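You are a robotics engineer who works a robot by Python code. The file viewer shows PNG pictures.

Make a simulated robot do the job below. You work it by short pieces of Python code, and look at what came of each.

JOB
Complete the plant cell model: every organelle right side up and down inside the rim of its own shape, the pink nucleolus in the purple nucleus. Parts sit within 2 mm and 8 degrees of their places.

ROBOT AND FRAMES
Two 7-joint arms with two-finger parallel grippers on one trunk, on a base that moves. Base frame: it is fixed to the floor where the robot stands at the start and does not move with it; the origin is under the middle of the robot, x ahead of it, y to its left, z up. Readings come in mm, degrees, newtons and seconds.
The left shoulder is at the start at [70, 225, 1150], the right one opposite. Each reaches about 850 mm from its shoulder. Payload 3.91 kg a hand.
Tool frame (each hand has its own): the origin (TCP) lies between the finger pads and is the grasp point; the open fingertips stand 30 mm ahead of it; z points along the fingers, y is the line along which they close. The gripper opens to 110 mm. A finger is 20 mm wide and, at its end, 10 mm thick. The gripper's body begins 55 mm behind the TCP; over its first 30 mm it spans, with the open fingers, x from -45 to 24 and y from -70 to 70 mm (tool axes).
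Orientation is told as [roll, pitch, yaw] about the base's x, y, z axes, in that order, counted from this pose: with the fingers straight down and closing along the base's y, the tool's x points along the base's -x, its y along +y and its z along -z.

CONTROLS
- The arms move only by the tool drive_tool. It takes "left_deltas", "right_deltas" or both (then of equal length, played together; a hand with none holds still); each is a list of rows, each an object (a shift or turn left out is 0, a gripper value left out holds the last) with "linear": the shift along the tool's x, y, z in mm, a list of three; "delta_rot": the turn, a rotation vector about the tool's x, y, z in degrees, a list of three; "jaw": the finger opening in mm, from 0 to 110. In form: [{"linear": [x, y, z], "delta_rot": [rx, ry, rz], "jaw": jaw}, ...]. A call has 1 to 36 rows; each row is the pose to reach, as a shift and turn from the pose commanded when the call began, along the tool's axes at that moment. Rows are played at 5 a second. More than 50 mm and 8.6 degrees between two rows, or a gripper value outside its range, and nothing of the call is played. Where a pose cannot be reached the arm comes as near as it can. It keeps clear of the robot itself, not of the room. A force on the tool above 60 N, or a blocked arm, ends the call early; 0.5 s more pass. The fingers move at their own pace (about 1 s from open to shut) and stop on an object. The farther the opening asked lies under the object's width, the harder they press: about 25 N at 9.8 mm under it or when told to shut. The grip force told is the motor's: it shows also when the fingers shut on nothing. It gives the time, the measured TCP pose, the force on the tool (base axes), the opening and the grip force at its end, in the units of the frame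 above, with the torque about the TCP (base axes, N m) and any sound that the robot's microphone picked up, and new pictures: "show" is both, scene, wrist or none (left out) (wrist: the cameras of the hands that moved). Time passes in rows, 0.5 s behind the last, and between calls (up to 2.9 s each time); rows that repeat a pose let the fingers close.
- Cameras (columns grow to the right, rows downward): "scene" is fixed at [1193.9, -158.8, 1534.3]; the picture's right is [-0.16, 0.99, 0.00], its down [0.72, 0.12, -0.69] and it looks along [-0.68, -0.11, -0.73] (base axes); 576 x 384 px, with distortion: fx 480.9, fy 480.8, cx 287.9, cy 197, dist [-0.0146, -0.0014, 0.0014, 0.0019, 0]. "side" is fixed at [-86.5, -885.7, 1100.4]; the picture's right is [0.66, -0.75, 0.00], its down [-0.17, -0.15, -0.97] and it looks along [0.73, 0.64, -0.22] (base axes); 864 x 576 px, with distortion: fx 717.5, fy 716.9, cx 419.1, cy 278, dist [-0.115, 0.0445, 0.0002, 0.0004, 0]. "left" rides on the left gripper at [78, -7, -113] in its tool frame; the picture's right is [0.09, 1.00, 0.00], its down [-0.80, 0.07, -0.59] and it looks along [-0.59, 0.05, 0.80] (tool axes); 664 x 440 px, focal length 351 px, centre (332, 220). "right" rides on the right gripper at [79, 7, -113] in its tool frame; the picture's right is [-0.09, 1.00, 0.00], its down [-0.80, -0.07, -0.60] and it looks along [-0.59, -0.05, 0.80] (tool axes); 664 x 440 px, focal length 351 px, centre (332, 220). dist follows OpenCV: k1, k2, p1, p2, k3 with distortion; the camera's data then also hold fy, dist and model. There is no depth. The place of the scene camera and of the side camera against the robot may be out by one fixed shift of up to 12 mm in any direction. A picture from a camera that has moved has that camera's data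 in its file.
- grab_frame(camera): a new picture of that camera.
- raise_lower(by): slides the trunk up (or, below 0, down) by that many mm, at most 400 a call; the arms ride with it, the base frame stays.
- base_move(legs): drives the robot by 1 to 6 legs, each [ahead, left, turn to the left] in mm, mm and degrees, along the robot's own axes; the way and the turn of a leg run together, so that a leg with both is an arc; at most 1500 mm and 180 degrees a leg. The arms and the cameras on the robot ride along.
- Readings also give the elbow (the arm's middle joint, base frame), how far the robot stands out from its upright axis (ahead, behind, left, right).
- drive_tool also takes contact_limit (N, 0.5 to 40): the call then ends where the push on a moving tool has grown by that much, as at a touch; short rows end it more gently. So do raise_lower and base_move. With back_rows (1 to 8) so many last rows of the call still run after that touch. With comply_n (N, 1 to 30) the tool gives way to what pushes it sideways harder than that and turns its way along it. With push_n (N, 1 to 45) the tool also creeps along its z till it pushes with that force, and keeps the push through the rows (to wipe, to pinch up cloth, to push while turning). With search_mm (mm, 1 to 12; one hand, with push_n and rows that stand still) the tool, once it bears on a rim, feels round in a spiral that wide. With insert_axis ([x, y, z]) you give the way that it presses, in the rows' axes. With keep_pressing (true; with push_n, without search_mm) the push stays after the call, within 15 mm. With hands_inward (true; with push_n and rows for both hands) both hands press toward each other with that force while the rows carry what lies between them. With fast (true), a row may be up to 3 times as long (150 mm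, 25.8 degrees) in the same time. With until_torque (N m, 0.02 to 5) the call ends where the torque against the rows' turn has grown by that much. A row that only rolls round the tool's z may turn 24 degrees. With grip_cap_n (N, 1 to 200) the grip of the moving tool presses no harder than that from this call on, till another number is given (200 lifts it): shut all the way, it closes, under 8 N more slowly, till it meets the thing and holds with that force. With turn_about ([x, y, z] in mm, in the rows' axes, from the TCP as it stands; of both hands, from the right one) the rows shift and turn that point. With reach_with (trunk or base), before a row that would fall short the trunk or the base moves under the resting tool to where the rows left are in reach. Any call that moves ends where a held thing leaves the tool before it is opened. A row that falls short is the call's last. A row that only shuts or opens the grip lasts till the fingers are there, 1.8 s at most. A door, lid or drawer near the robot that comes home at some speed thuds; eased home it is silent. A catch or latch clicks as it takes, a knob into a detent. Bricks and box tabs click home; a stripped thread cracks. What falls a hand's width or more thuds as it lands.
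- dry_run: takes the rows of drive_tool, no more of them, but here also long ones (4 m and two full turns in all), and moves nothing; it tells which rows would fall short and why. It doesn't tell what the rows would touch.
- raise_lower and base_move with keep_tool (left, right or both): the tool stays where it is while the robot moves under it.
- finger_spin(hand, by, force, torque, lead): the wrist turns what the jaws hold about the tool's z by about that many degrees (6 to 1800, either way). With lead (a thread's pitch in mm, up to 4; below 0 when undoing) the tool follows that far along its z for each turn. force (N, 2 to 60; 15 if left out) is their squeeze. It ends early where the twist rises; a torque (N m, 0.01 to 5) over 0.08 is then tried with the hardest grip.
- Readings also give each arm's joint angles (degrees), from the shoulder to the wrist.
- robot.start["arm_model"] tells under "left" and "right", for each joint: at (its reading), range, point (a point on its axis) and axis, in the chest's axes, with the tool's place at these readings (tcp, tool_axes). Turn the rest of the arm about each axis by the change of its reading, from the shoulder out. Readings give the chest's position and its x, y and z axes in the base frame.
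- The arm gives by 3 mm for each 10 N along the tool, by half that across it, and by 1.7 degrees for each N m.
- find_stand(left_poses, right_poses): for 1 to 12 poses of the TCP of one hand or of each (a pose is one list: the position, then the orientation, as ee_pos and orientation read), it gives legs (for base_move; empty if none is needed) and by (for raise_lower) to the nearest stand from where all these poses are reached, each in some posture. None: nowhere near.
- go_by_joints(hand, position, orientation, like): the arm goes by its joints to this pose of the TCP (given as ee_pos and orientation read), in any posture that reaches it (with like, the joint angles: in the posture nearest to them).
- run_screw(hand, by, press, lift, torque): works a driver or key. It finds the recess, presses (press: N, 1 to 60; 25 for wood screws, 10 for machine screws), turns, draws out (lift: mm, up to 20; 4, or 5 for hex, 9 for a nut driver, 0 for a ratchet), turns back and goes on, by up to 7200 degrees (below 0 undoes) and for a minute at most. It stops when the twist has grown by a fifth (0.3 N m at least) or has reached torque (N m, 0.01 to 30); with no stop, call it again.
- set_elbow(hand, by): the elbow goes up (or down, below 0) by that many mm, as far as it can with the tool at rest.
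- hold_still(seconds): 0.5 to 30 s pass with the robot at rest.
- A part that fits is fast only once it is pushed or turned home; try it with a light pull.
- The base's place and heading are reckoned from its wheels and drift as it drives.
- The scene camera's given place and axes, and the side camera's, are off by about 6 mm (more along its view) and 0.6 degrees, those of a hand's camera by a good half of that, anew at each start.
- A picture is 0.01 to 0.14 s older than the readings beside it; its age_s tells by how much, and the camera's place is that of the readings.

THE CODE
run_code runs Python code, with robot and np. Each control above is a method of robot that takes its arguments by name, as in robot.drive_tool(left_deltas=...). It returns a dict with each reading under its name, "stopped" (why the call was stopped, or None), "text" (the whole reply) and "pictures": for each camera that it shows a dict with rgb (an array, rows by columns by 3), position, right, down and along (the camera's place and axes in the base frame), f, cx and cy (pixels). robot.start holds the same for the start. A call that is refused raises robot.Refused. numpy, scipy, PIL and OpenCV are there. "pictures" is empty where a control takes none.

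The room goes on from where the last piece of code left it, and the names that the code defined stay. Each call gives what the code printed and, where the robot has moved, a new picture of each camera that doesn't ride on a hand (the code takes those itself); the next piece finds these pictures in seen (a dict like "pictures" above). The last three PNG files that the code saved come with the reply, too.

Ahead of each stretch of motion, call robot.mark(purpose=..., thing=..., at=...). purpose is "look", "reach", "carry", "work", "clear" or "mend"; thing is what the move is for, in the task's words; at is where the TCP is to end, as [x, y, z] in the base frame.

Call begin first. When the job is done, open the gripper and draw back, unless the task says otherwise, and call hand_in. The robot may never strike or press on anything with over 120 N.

Request:
begin()

```text
The code runs in /workdir/runs/start0.
time_s: 0.0
left_ee_pos: [510.7, -37.6, 1081.7]
left_orientation: [0.1, -0.1, 0.1]
left_force: [-0.1, 0.2, -0.3]
left_wrist_torque: [0.02, -0.03, 0.04]
left_width: 109.8
left_gripper_force: 0.1
left_joint angles: [129.5, -4.7, -113.8, 66.3, -83.6, 46.3, 155.1]
left_elbow: [306.1, 181.9, 1329.7]
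right_ee_pos: [379.1, -482.4, 1061.5]
right_orientation: [0.1, 0.1, 0.0]
right_force: [-0.2, -0.1, 0.5]
right_wrist_torque: [-0.03, 0.03, 0.01]
right_width: 110.0
right_gripper_force: 0.1
right_joint angles: [2.6, 126.0, -0.5, 101.9, -84.0, 35.5, 102.9]
right_elbow: [83.7, -470.8, 1329.4]
trunk travel left (down, up): [-645.0, 295.0]
robot x, y, heading: [-0.2, 1.3, 0.1]
stands out: [562.0, 265.0, 282.0, 553.0]
chest position: [4.3, -2.6, 1149.9]
chest axes: [[1.0, 0.0, -0.0036], [0.0, 1.0, 0.0023], [0.0036, -0.0023, 1.0]]
at 0 s; pictures: scene, side
```

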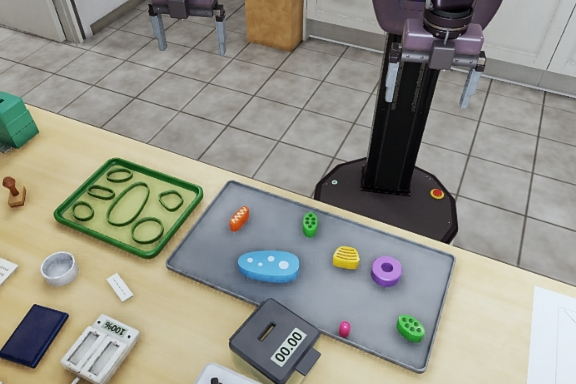

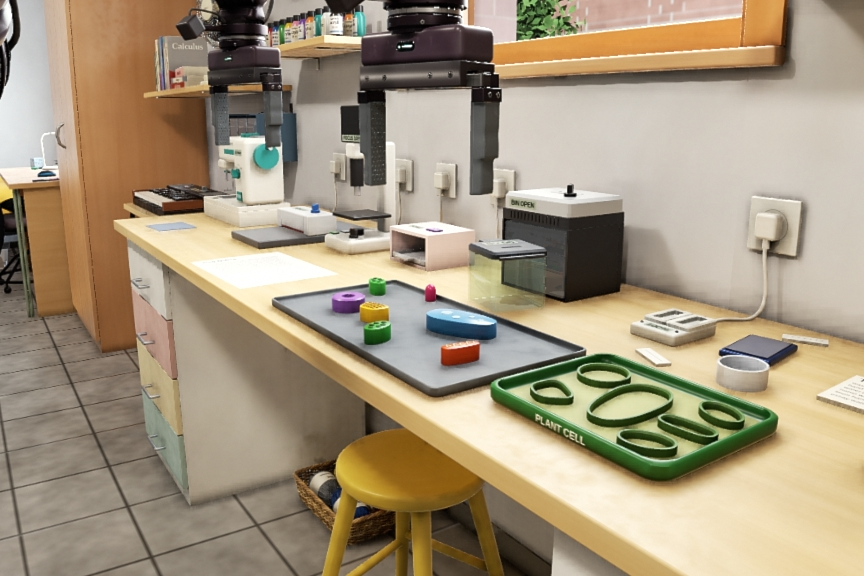

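```python
import numpy as np, cv2
from PIL import Image
print(robot.start.keys())
P={}
for c in ['scene','side','left','right']:
    r=robot.grab_frame(camera=c)
    p=r['pictures'][c]; P[c]=p
    print(c,{k:(v if k!='rgb' else v.shape) for k,v in p.items()})
Image.fromarray(P['left']['rgb']).resize((1328,880),Image.LANCZOS).save('l.png')
Image.fromarray(P['right']['rgb']).resize((1328,880),Image.LANCZOS).save('r.png')
Image.fromarray(P['scene']['rgb']).crop((30,130,480,384)).resize((1800,1016),Image.LANCZOS).save('s.png')
print(robot.start['arm_model'])
```

```text
dict_keys(['stopped', 'text', 'time_s', 'left_ee_pos', 'left_orientation', 'left_force', 'left_wrist_torque', 'left_width', 'left_gripper_force', 'left_joint angles', 'left_elbow', 'right_ee_pos', 'right_orientation', 'right_force', 'right_wrist_torque', 'right_width', 'right_gripper_force', 'right_joint angles', 'right_elbow', 'trunk travel left (down, up)', 'robot x, y, heading', 'stands out', 'chest position', 'chest axes', 'pictures', 'arm_model'])
scene {'position': array([1193.9, -158.8, 1534.3]), 'right': array([-0.162 ,  0.9868,  0.    ]), 'down': array([ 0.718 ,  0.1179, -0.686 ]), 'along': array([-0.6769, -0.1112, -0.7276]), 'f': 480.9, 'cx': 287.9, 'cy': 197.0, 'fy': 480.8, 'dist': array([-0.0146, -0.0014,  0.0014,  0.0019,  0.    ]), 'model': 'radial', 'age_s': 0.105, 'rgb': (384, 576, 3)}
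side {'position': array([ -86.5, -885.7, 1100.4]), 'right': array([ 0.6589, -0.7522,  0.    ]), 'down': array([-0.168 , -0.1472, -0.9747]), 'along': array([ 0.7332,  0.6423, -0.2233]), 'f': 717.5, 'cx': 419.1, 'cy': 278.0, 'fy': 716.9, 'dist': array([-0.115 ,  0.0445,  0.0002,  0.0004,  0.    ]), 'model': 'radial', 'age_s': 0.063, 'rgb': (576, 864, 3)}
left {'position': array([ 431.8,  -46.3, 1196.2]), 'right': array([-8.600e-02,  9.962e-01,  9.000e-04]), 'down': array([0.8021, 0.0688, 0.5932]), 'along': array([ 0.591 ,  0.0518, -0.8051]), 'f': 351.0, 'cx': 332.0, 'cy': 220.0, 'age_s': 0.04, 'rgb': (440, 664, 3)}
right {'position': array([ 301.7, -475.2, 1174.4]), 'right': array([ 8.96e-02,  9.96e-01, -8.00e-04]), 'down': array([ 0.8012, -0.0715,  0.5941]), 'along': array([ 0.5917, -0.0538, -0.8043]), 'f': 351.0, 'cx': 332.0, 'cy': 220.0, 'age_s': 0.035, 'rgb': (440, 664, 3)}
{'left': {'at': [129.52, -4.69, -113.76, 66.34, -83.64, 46.33, 155.15], 'range': [[-66.0, 170.0], [-23.0, 147.0], [-147.0, 147.0], [2.0, 144.0], [-84.0, 84.0], [-115.0, 115.0], [-172.0, 172.0]], 'point': [[65.9, 157.7, 0.1], [65.9, 227.7, -0.1], [134.8, 220.4, 57.2], [299.8, 185.3, 183.9], [452.1, -56.4, 178.5], [501.7, -33.8, 126.9], [502.0, -34.0, 71.9]], 'axis': [[0.0, -1.0, 0.0023], [-0.6391, 0.0018, 0.7691], [-0.7666, 0.0803, -0.6371], [0.6103, 0.4, -0.6838], [-0.6219, -0.2927, -0.7263], [-0.42, 0.9075, -0.0061], [-0.0065, 0.0037, 1.0]], 'slides': [False, False, False, False, False, False, False], 'tcp': [502.9, -34.5, -63.1], 'tool_axes': [[-1.0, 0.0003, -0.0065], [0.0003, 1.0, -0.0037], [0.0065, -0.0037, -1.0]]}, 'right': {'at': [2.64, 125.98, -0.51, 101.89, -83.98, 35.5, 102.86], 'range': [[-66.0, 170.0], [-23.0, 147.0], [-147.0, 147.0], [2.0, 144.0], [-84.0, 84.0], [-115.0, 115.0], [-172.0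, 172.0]], 'point': [[65.8, -152.3, 0.8], [65.8, -222.3, 0.9], [63.2, -295.0, 53.9], [77.1, -464.8, 178.4], [361.0, -434.6, 167.3], [371.0, -477.3, 106.5], [371.4, -477.5, 51.5]], 'axis': [[0.0, -1.0, 0.0023], [-0.9988, -0.0001, -0.0496], [-0.0291, -0.8079, 0.5886], [-0.0312, 0.5893, 0.8073], [0.1773, -0.7916, 0.5847], [0.975, 0.2223, 0.0052], [0.0062, -0.0037, -1.0]], 'slides': [False, False, False, False, False, False, False], 'tcp': [372.2, -478.0, -83.5], 'tool_axes': [[-1.0, 0.0003, -0.0062], [0.0003, 1.0, -0.0037], [0.0062, -0.0037, -1.0]]}}
at 0 s; pictures: l.png, r.png, s.png
```

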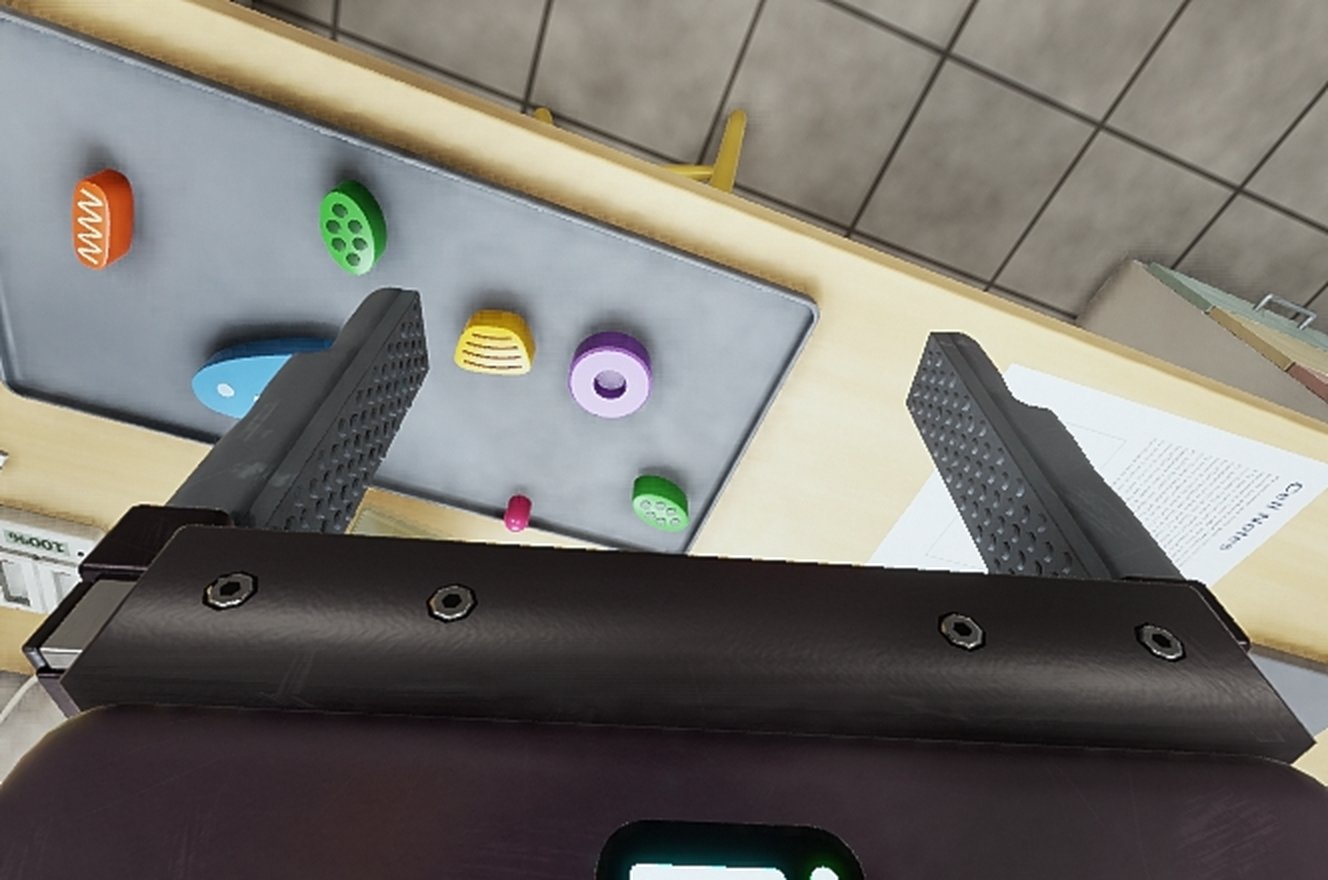

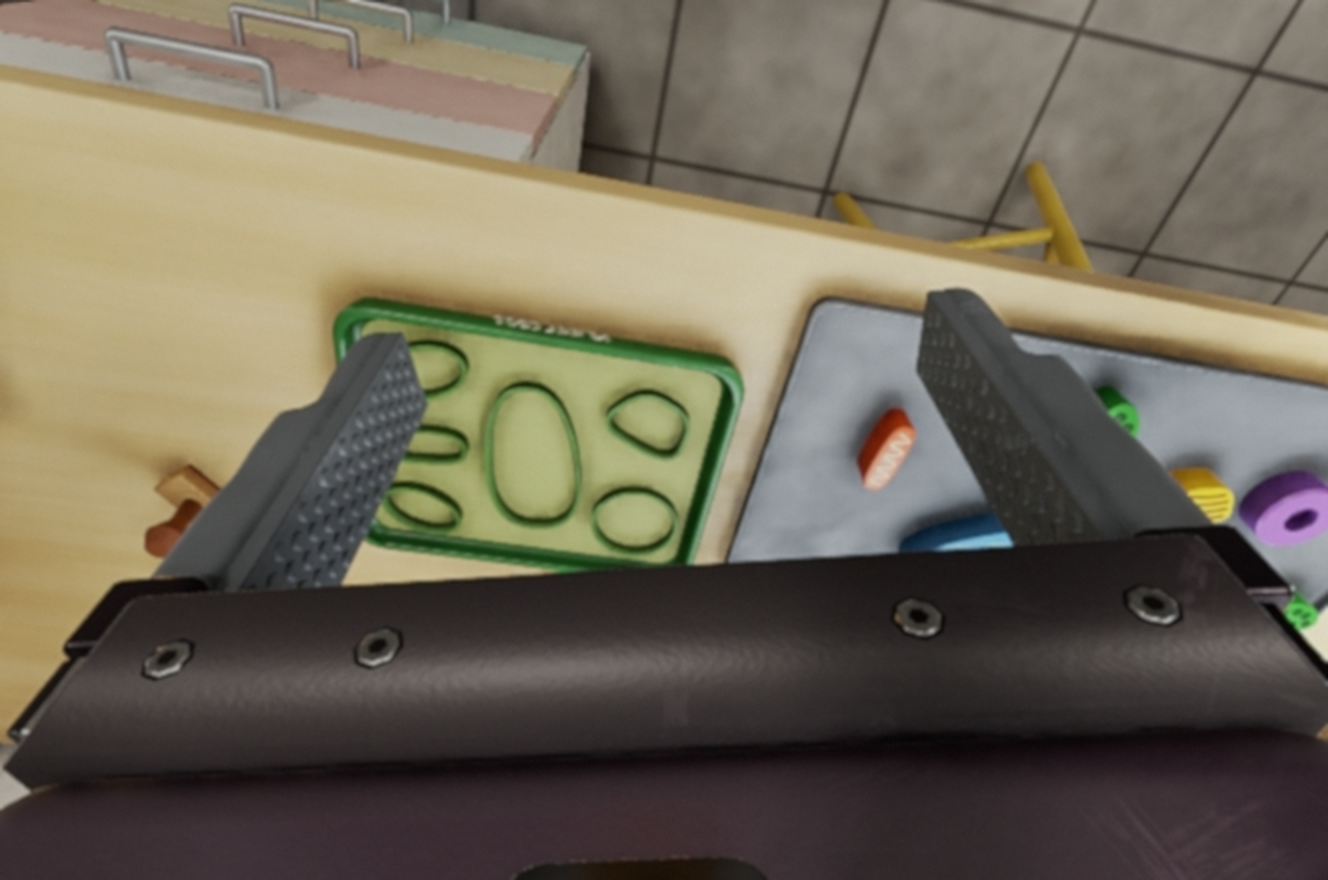

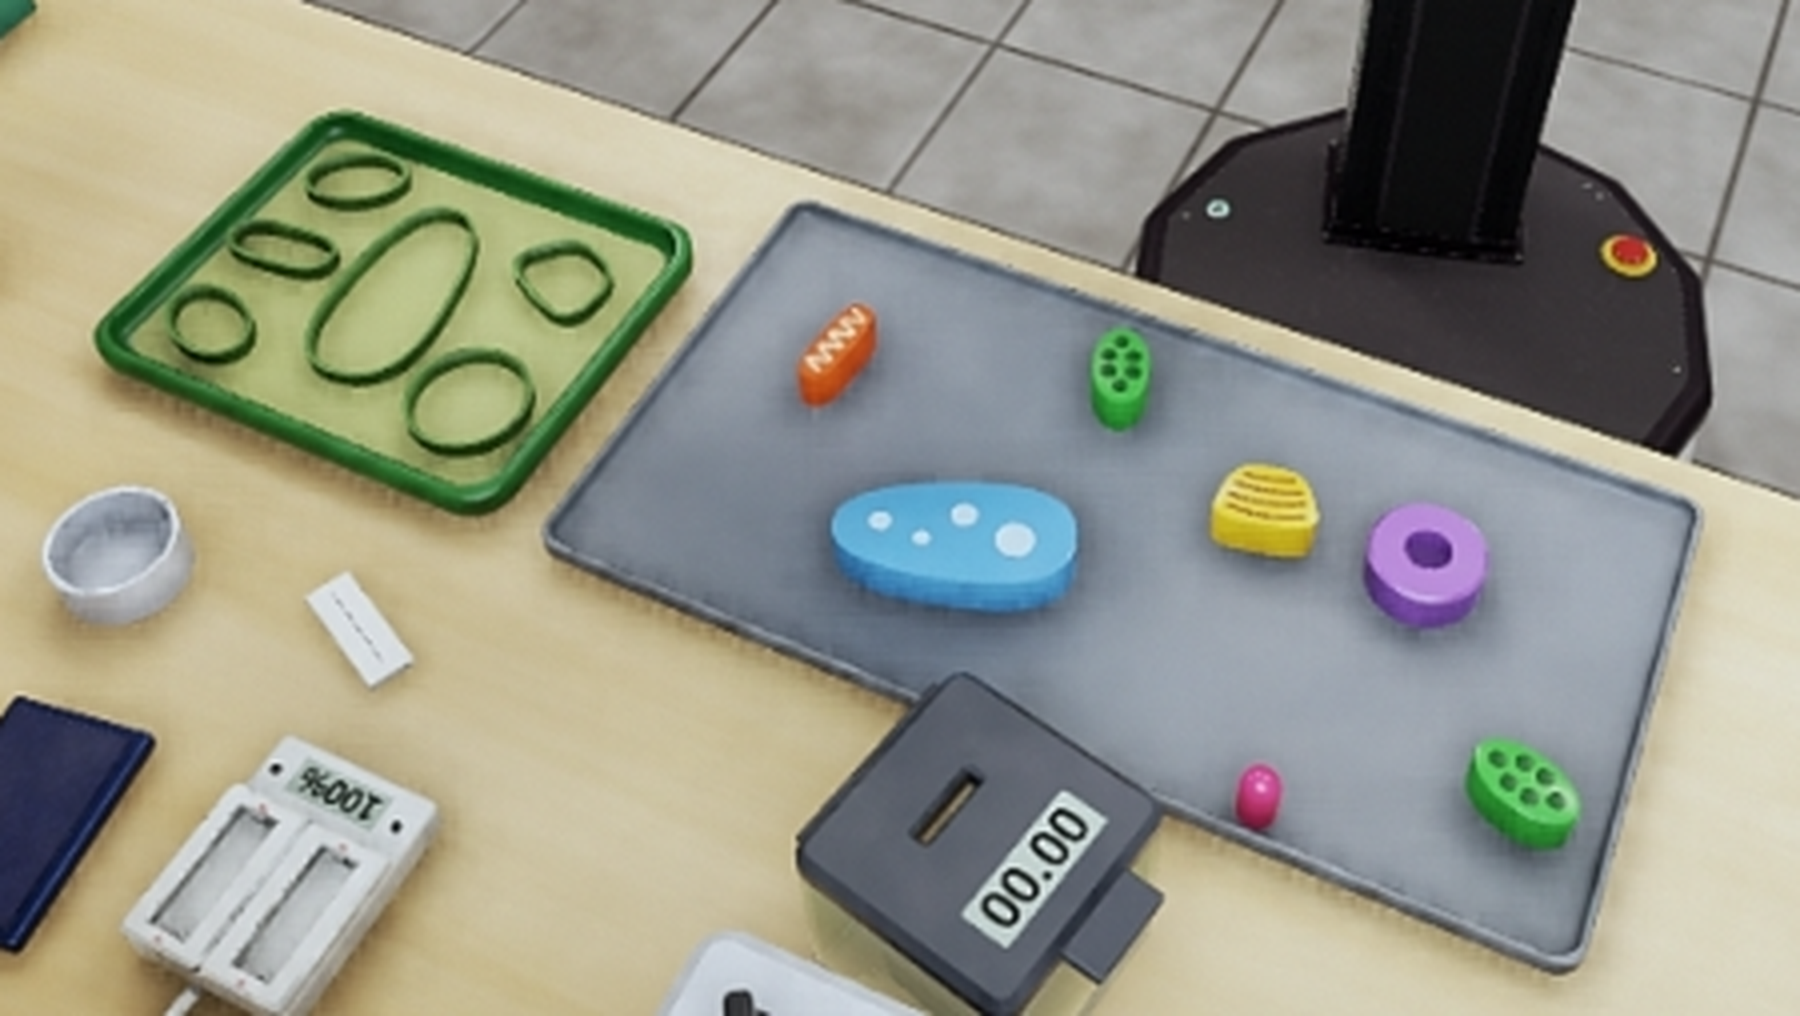

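```python
def crop(p,box,s,name,grid=0):
    im=Image.fromarray(p['rgb'] if isinstance(p,dict) else p).crop(box).resize(((box[2]-box[0])*s,(box[3]-box[1])*s),Image.BICUBIC)
    if grid:
        a=np.array(im)
        for x in range((box[0]//grid+1)*grid,box[2],grid):
            X=int((x-box[0]+.5)*s); a[:12,X]=255; cv2.putText(a,str(x),(X+2,22),0,0.4,(255,0,0),1)
        for y in range((box[1]//grid+1)*grid,box[3],grid):
            Y=int((y-box[1]+.5)*s); a[Y,:12]=255; cv2.putText(a,str(y),(12,Y+4),0,0.4,(255,0,0),1)
        im=Image.fromarray(a)
    im.save(name)
def avg(cam,n=8):
    ps=[robot.grab_frame(camera=cam)['pictures'][cam] for _ in range(n)]
    p=dict(ps[-1]); p['rgb']=np.mean([q['rgb'].astype(float) for q in ps],0).round().astype(np.uint8); return p
A={c:avg(c) for c in ['scene','side','left','right']}
print(np.abs(A['scene']['rgb'].astype(float)-P['scene']['rgb']).mean())
crop(A['side'],(260,230,600,410),5,'a.png',20)
crop(A['side'],(480,340,790,490),5,'b.png',20)
crop(A['left'],(0,60,380,300),4,'c.png',20)
```

```text
0.6069727768132716
at 0 s; pictures: a.png, b.png, c.png
```

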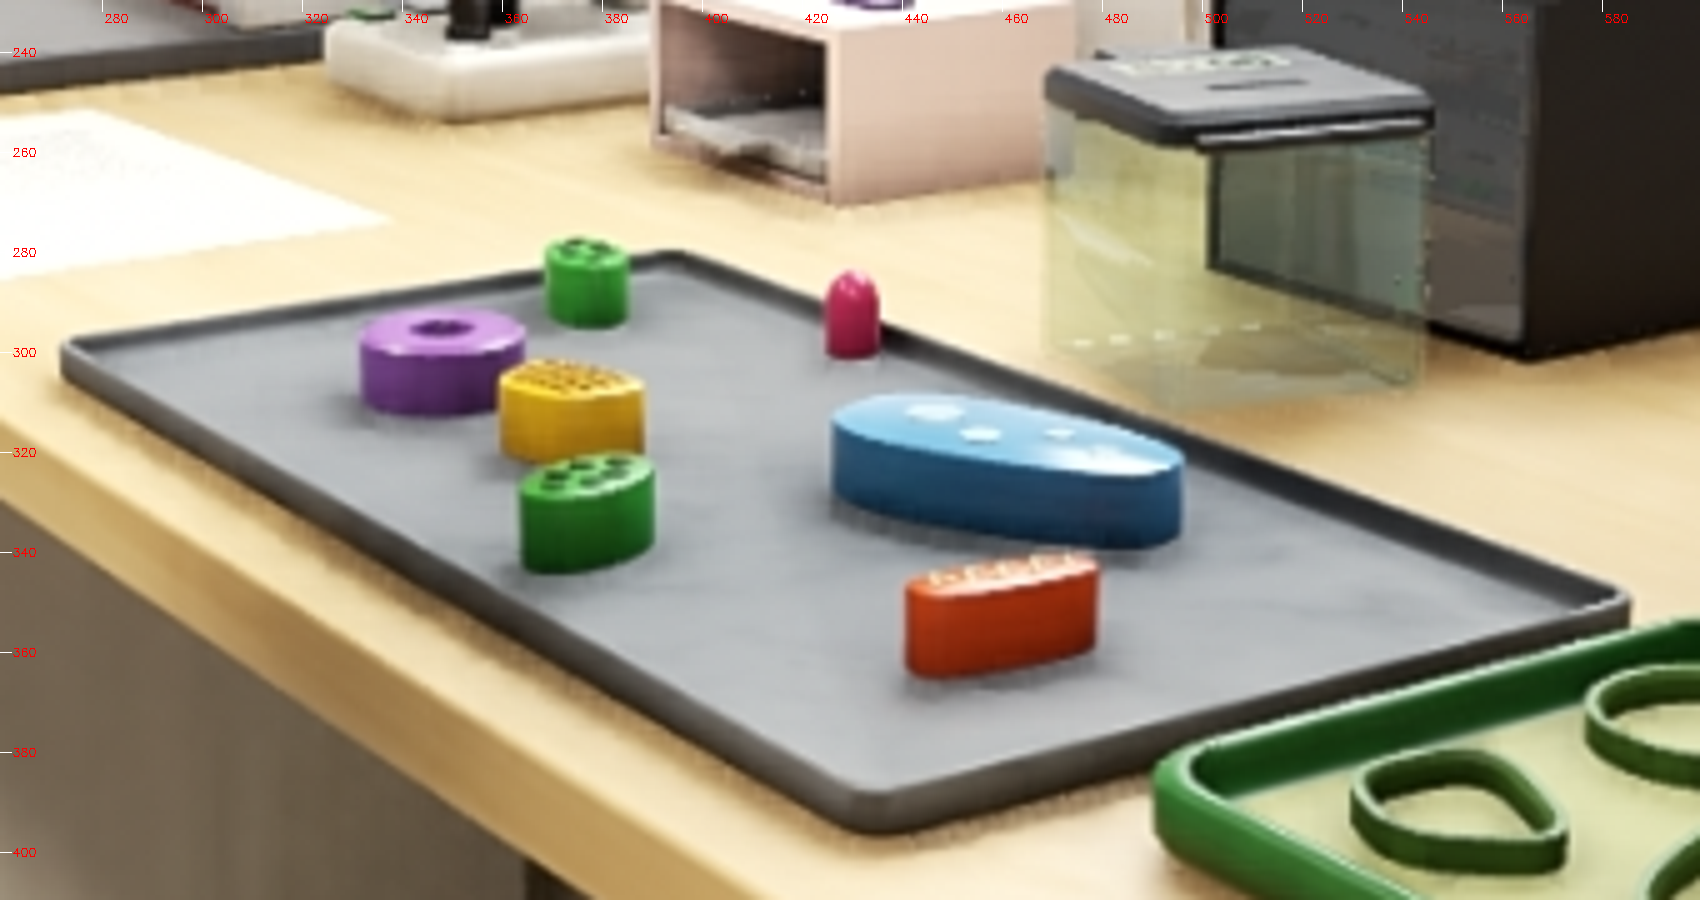

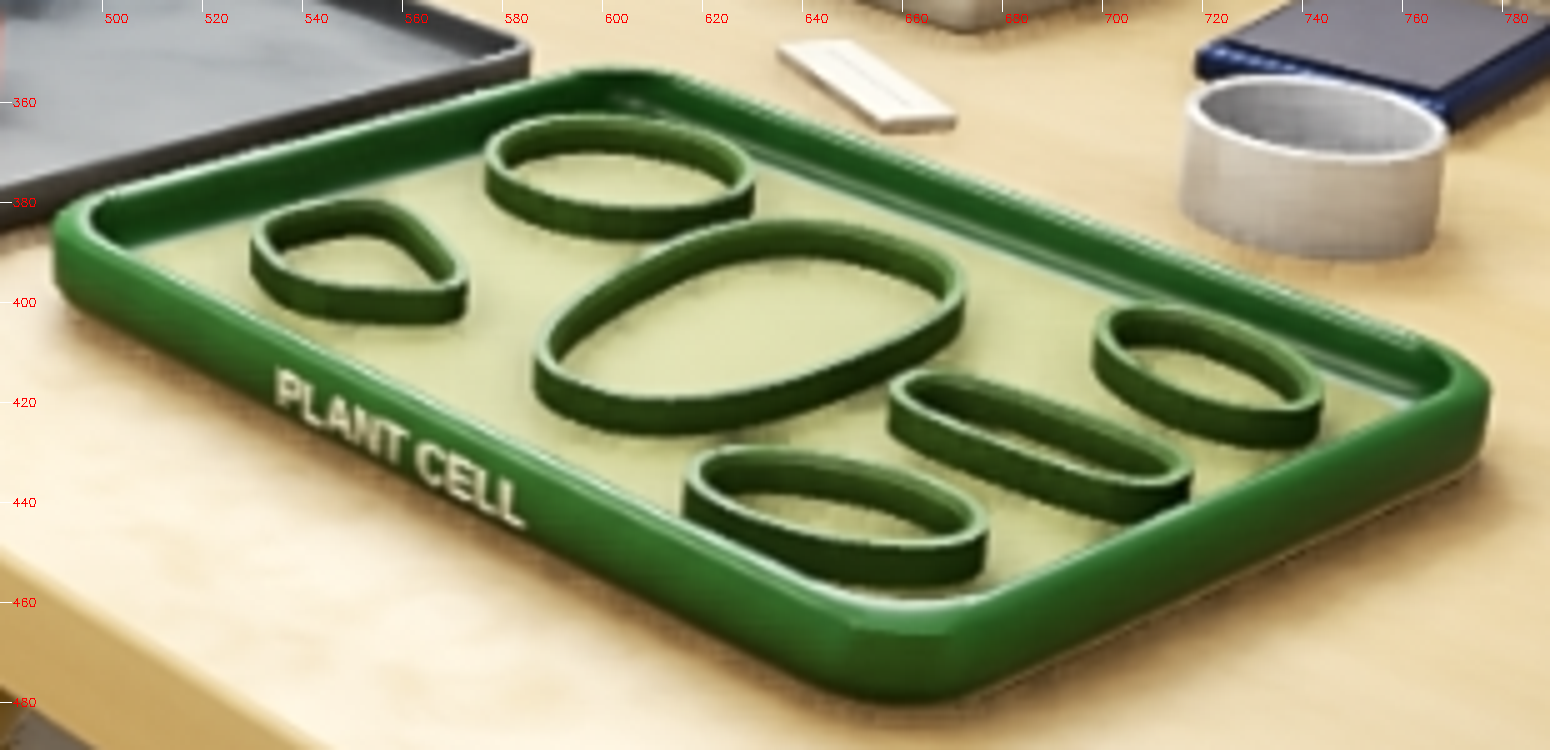

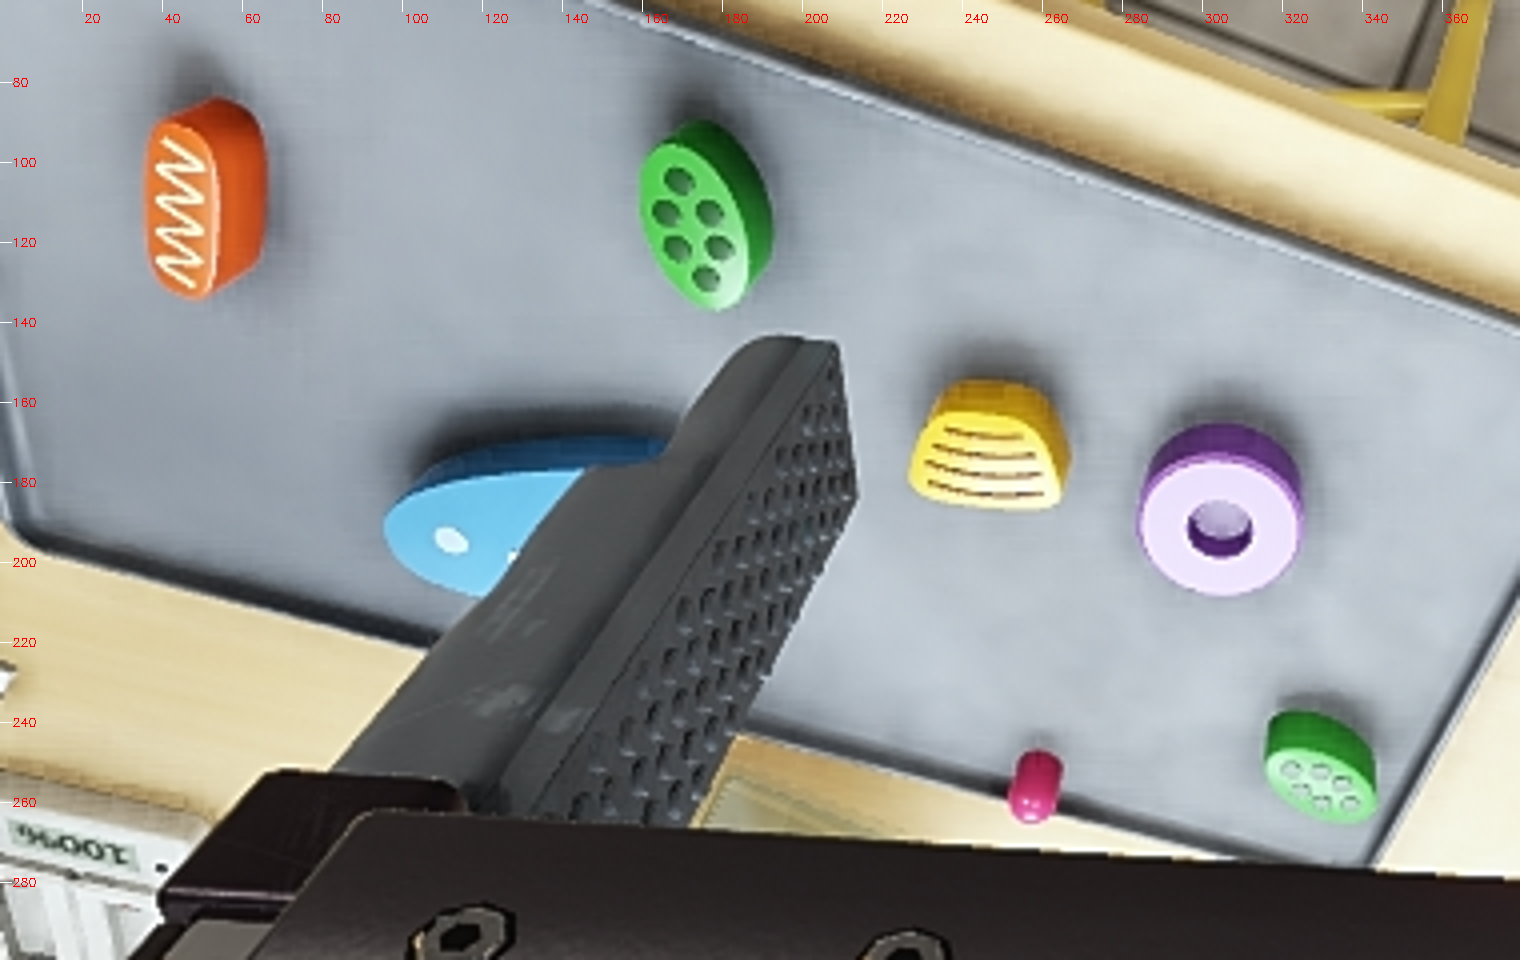

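```python
from scipy.spatial.transform import Rotation as Rot
from scipy.optimize import least_squares
def camR(p): 
    R=np.array([p['right'],p['down'],p['along']],float)
    u,s,vt=np.linalg.svd(R); return u@vt
def K(p): return np.array([[p['f'],0,p['cx']],[0,p.get('fy',p['f']),p['cy']],[0,0,1.]])
def D(p): return np.array(p.get('dist',np.zeros(5)),float)
def proj(p,X):
    X=np.atleast_2d(np.array(X,float)); q=(X-p['position'])@camR(p).T
    x=q[:,0]/q[:,2]; y=q[:,1]/q[:,2]; k1,k2,p1,p2,k3=D(p); r2=x*x+y*y
    g=1+k1*r2+k2*r2*r2+k3*r2**3
    xd=x*g+2*p1*x*y+p2*(r2+2*x*x); yd=y*g+p1*(r2+2*y*y)+2*p2*x*y
    return np.c_[p['f']*xd+p['cx'],p.get('fy',p['f'])*yd+p['cy']]
def ray(p,uv):
    uv=np.atleast_2d(np.array(uv,float))
    n=cv2.undistortPoints(uv.reshape(-1,1,2),K(p),D(p)).reshape(-1,2)
    d=np.c_[n,np.ones(len(n))]@camR(p); return d/np.linalg.norm(d,axis=1,keepdims=True)
def onz(p,uv,z):
    d=ray(p,uv); t=(z-p['position'][2])/d[:,2]; return p['position']+d*t[:,None]
def tri(obs):
    M=np.zeros((3,3));b=np.zeros(3)
    for p,uv in obs:
        d=ray(p,uv)[0];Q=np.eye(3)-np.outer(d,d);M+=Q;b+=Q@p['position']
    X=np.linalg.solve(M,b); return X,[np.round(proj(p,X)[0]-uv,1) for p,uv in obs]
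def s2(x,y): return (30+x/4-.5,130+y/4-.5)
print('nuc',tri([(A['scene'],s2(1428,549)),(A['side'],(347.8,295)),(A['left'],(304.5,190.7)),(A['right'],(650,259))]))
print('chl1',tri([(A['scene'],s2(1121,364)),(A['side'],(377,324)),(A['left'],(172.5,117))]))
print('chl2',tri([(A['scene'],s2(1527,779)),(A['side'],(377,279.5)),(A['left'],(329.5,256))]))
print('mito',tri([(A['scene'],s2(836,339)),(A['side'],(460,344.5)),(A['left'],(44.5,112)),(A['right'],(444.5,228))]))
print('nucl top',tri([(A['scene'],s2(1260,775)),(A['side'],(430,283.5)),(A['left'],(257.5,261))]))
print('ring nuc',tri([(A['scene'],s2(471,398)),(A['side'],(603.5,371.5)),(A['right'],(317.5,260))]))
print('ring golgi',tri([(A['scene'],s2(564,279)),(A['side'],(551,388.5)),(A['right'],(324,212))]))
crop(A['right'],(150,130,400,300),6,'a.png',20)
crop(A['scene'],(45,150,215,265),9,'b.png',10)
```

```text
nuc (array([670.86324961, -65.10208613, 816.53911383]), [array([-0.1,  1.3]), array([-2.6,  0.9]), array([-3.7,  1.9]), array([2.3, 0. ])])
chl1 (array([ 586.08247094, -214.21202653,  817.58373631]), [array([0.6, 1.5]), array([-2.8,  0.3]), array([-4.5,  1.1])])
chl2 (array([779.00741338, -22.94906985, 817.19646525]), [array([-0.3,  1. ]), array([-3. ,  0.6]), array([-2.3,  1.9])])
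mito (array([ 592.16945106, -355.30398101,  815.96457426]), [array([0.7, 1.7]), array([-2.6,  1.1]), array([-6.2,  0.2]), array([0.2, 0.6])])
nucl top (array([ 796.54423634, -129.29927749,  821.17910504]), [array([0.8, 0.9]), array([-3.2,  2. ]), array([-3.8,  3. ])])
ring nuc (array([ 645.40563074, -528.64152466,  805.80599707]), [array([ 0.2, -0.2]), array([-1.7,  1.9]), array([-1.,  2.])])
ring golgi (array([ 561.18898033, -509.61959172,  806.0127992 ]), [array([ 0.2, -0.3]), array([-0.7,  1.3]), array([-0.4,  1.4])])
at 0 s; pictures: a.png, b.png
```

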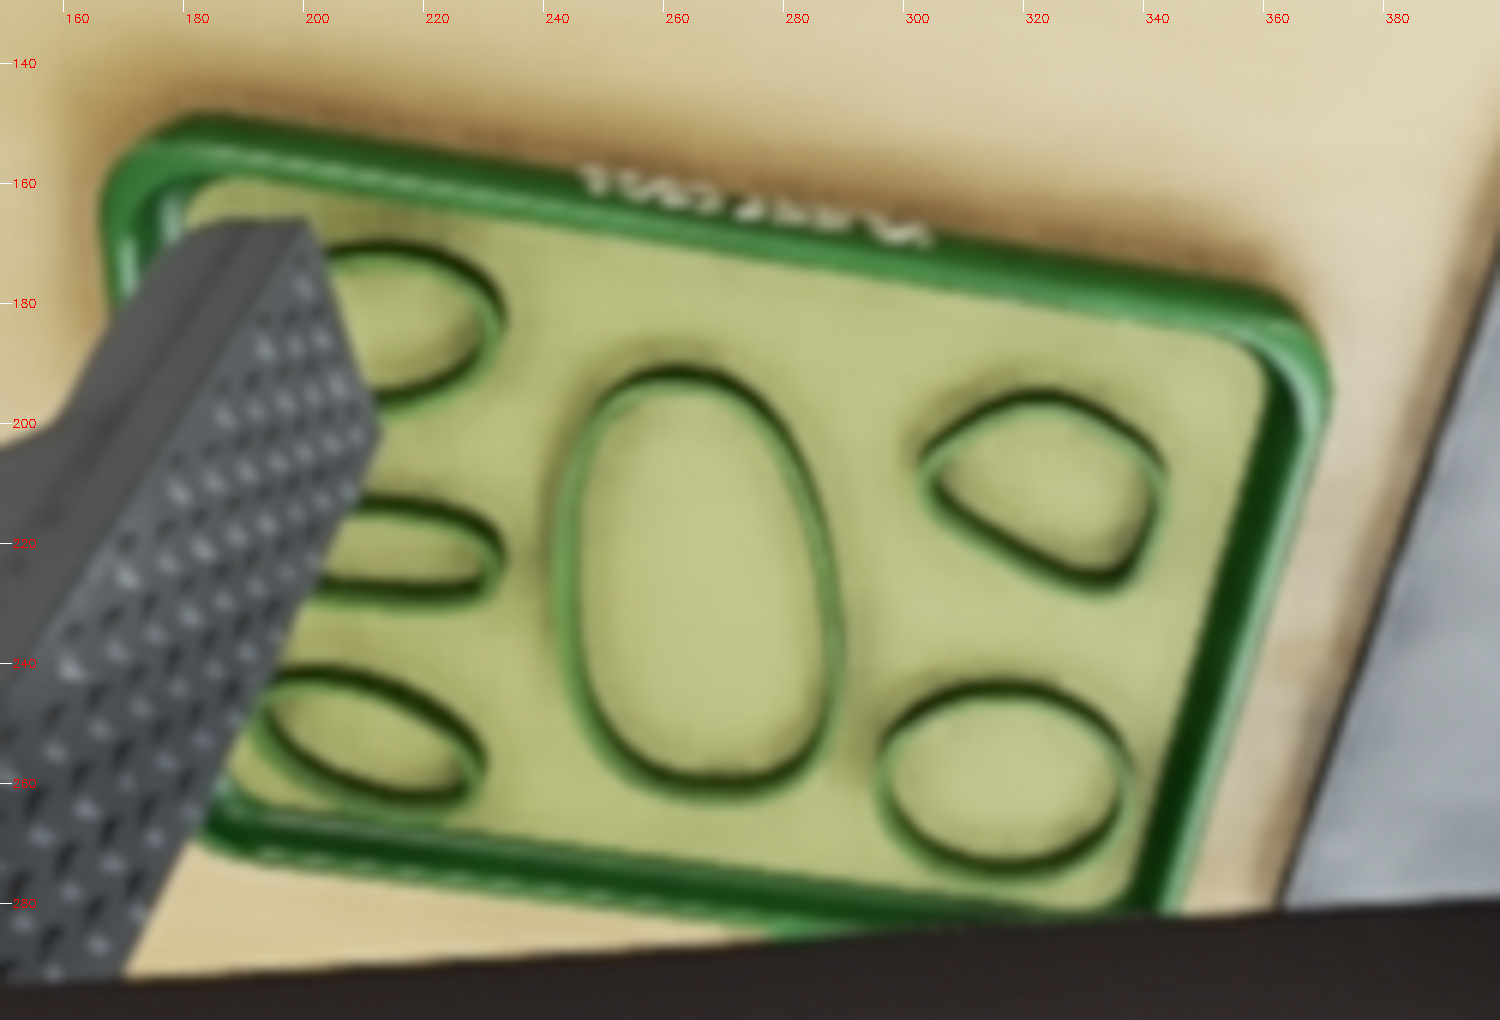

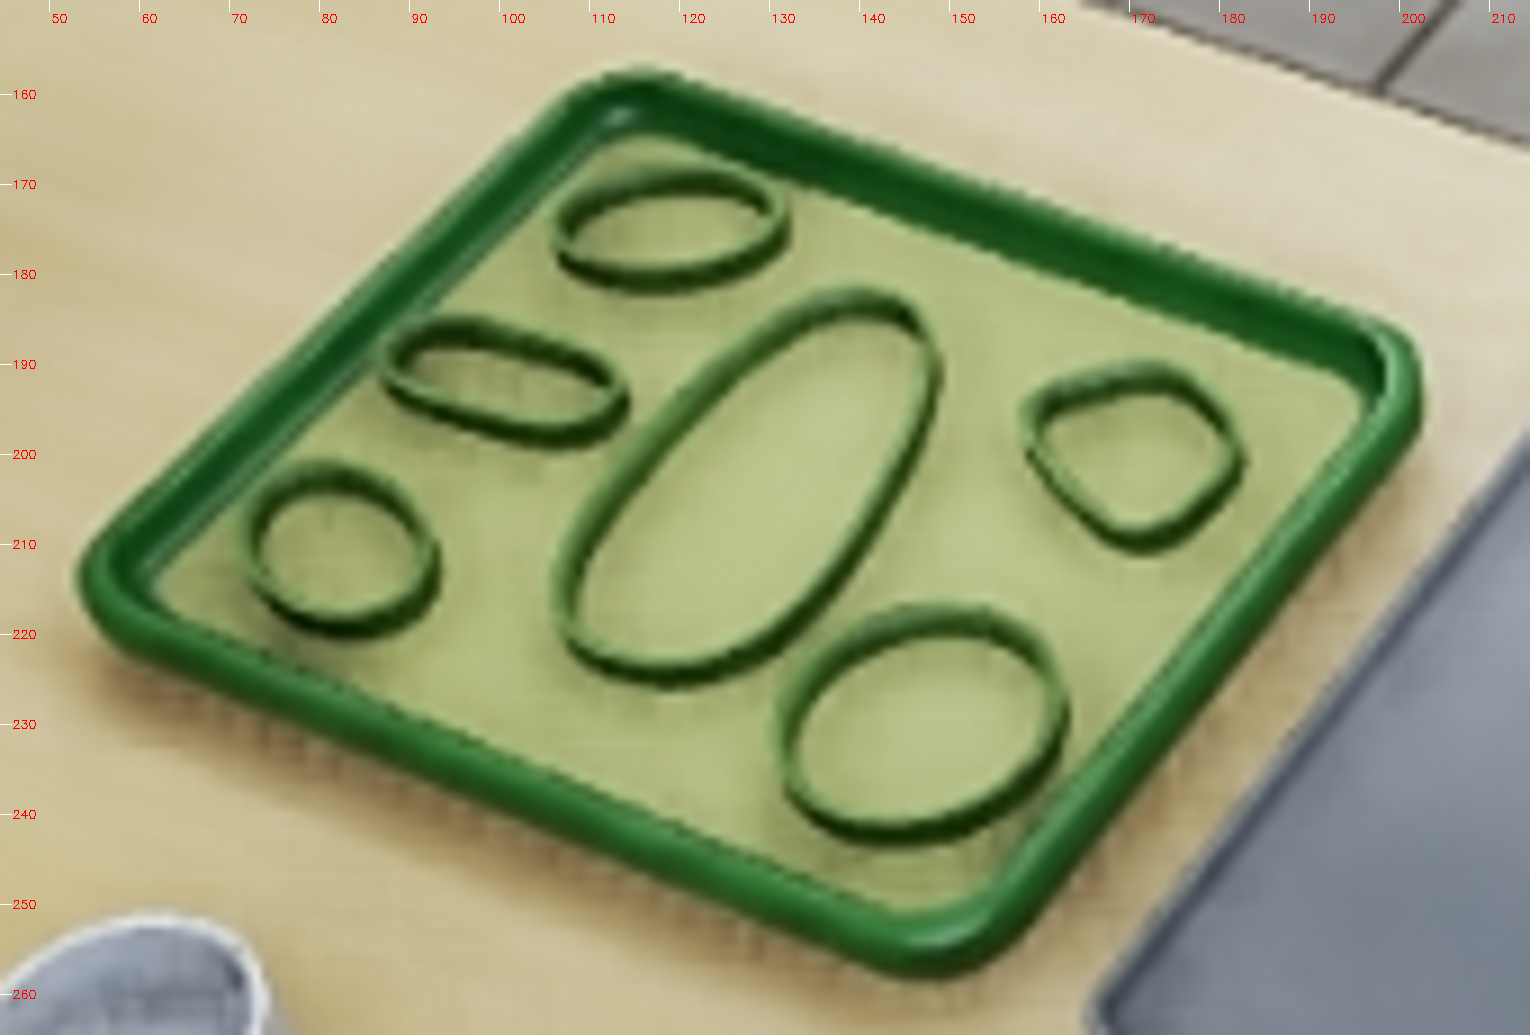

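```python
def ortho(p,z,x0,x1,y0,y1,s=4,grid=20):
    # picture: right = +y, down = +x
    ys=y0+(np.arange(int((y1-y0)*s))+.5)/s; xs=x0+(np.arange(int((x1-x0)*s))+.5)/s
    Y,X=np.meshgrid(ys,xs); uv=proj(p,np.c_[X.ravel(),Y.ravel(),np.full(X.size,z)]).astype(np.float32)
    a=cv2.remap(p['rgb'],uv[:,0].reshape(X.shape),uv[:,1].reshape(X.shape),cv2.INTER_CUBIC)
    if grid:
        for y in range(int(np.ceil(y0/grid))*grid,int(y1),grid):
            c=int((y-y0)*s); a[:10,c]=255; cv2.putText(a,str(y),(c+2,20),0,0.4,(255,0,0),1)
            for x in range(int(np.ceil(x0/grid))*grid,int(x1),grid):
                r=int((x-x0)*s); a[r,max(c-2,0):c+3]=(255,0,0); a[max(r-2,0):r+3,c]=(255,0,0)
        for x in range(int(np.ceil(x0/grid))*grid,int(x1),grid):
            r=int((x-x0)*s); cv2.putText(a,str(x),(2,r+4),0,0.4,(255,0,0),1)
    return a
Image.fromarray(np.hstack([ortho(A[c],806,470,730,-740,-450,2.2) for c in ['scene','side','right']])).save('a.png')
Image.fromarray(ortho(A['scene'],817,480,950,-480,60,2.5)).save('b.png')
Image.fromarray(ortho(A['left'],817,480,950,-480,60,2.5)).save('c.png')
```

```text
at 0 s; pictures: a.png, b.png, c.png
```

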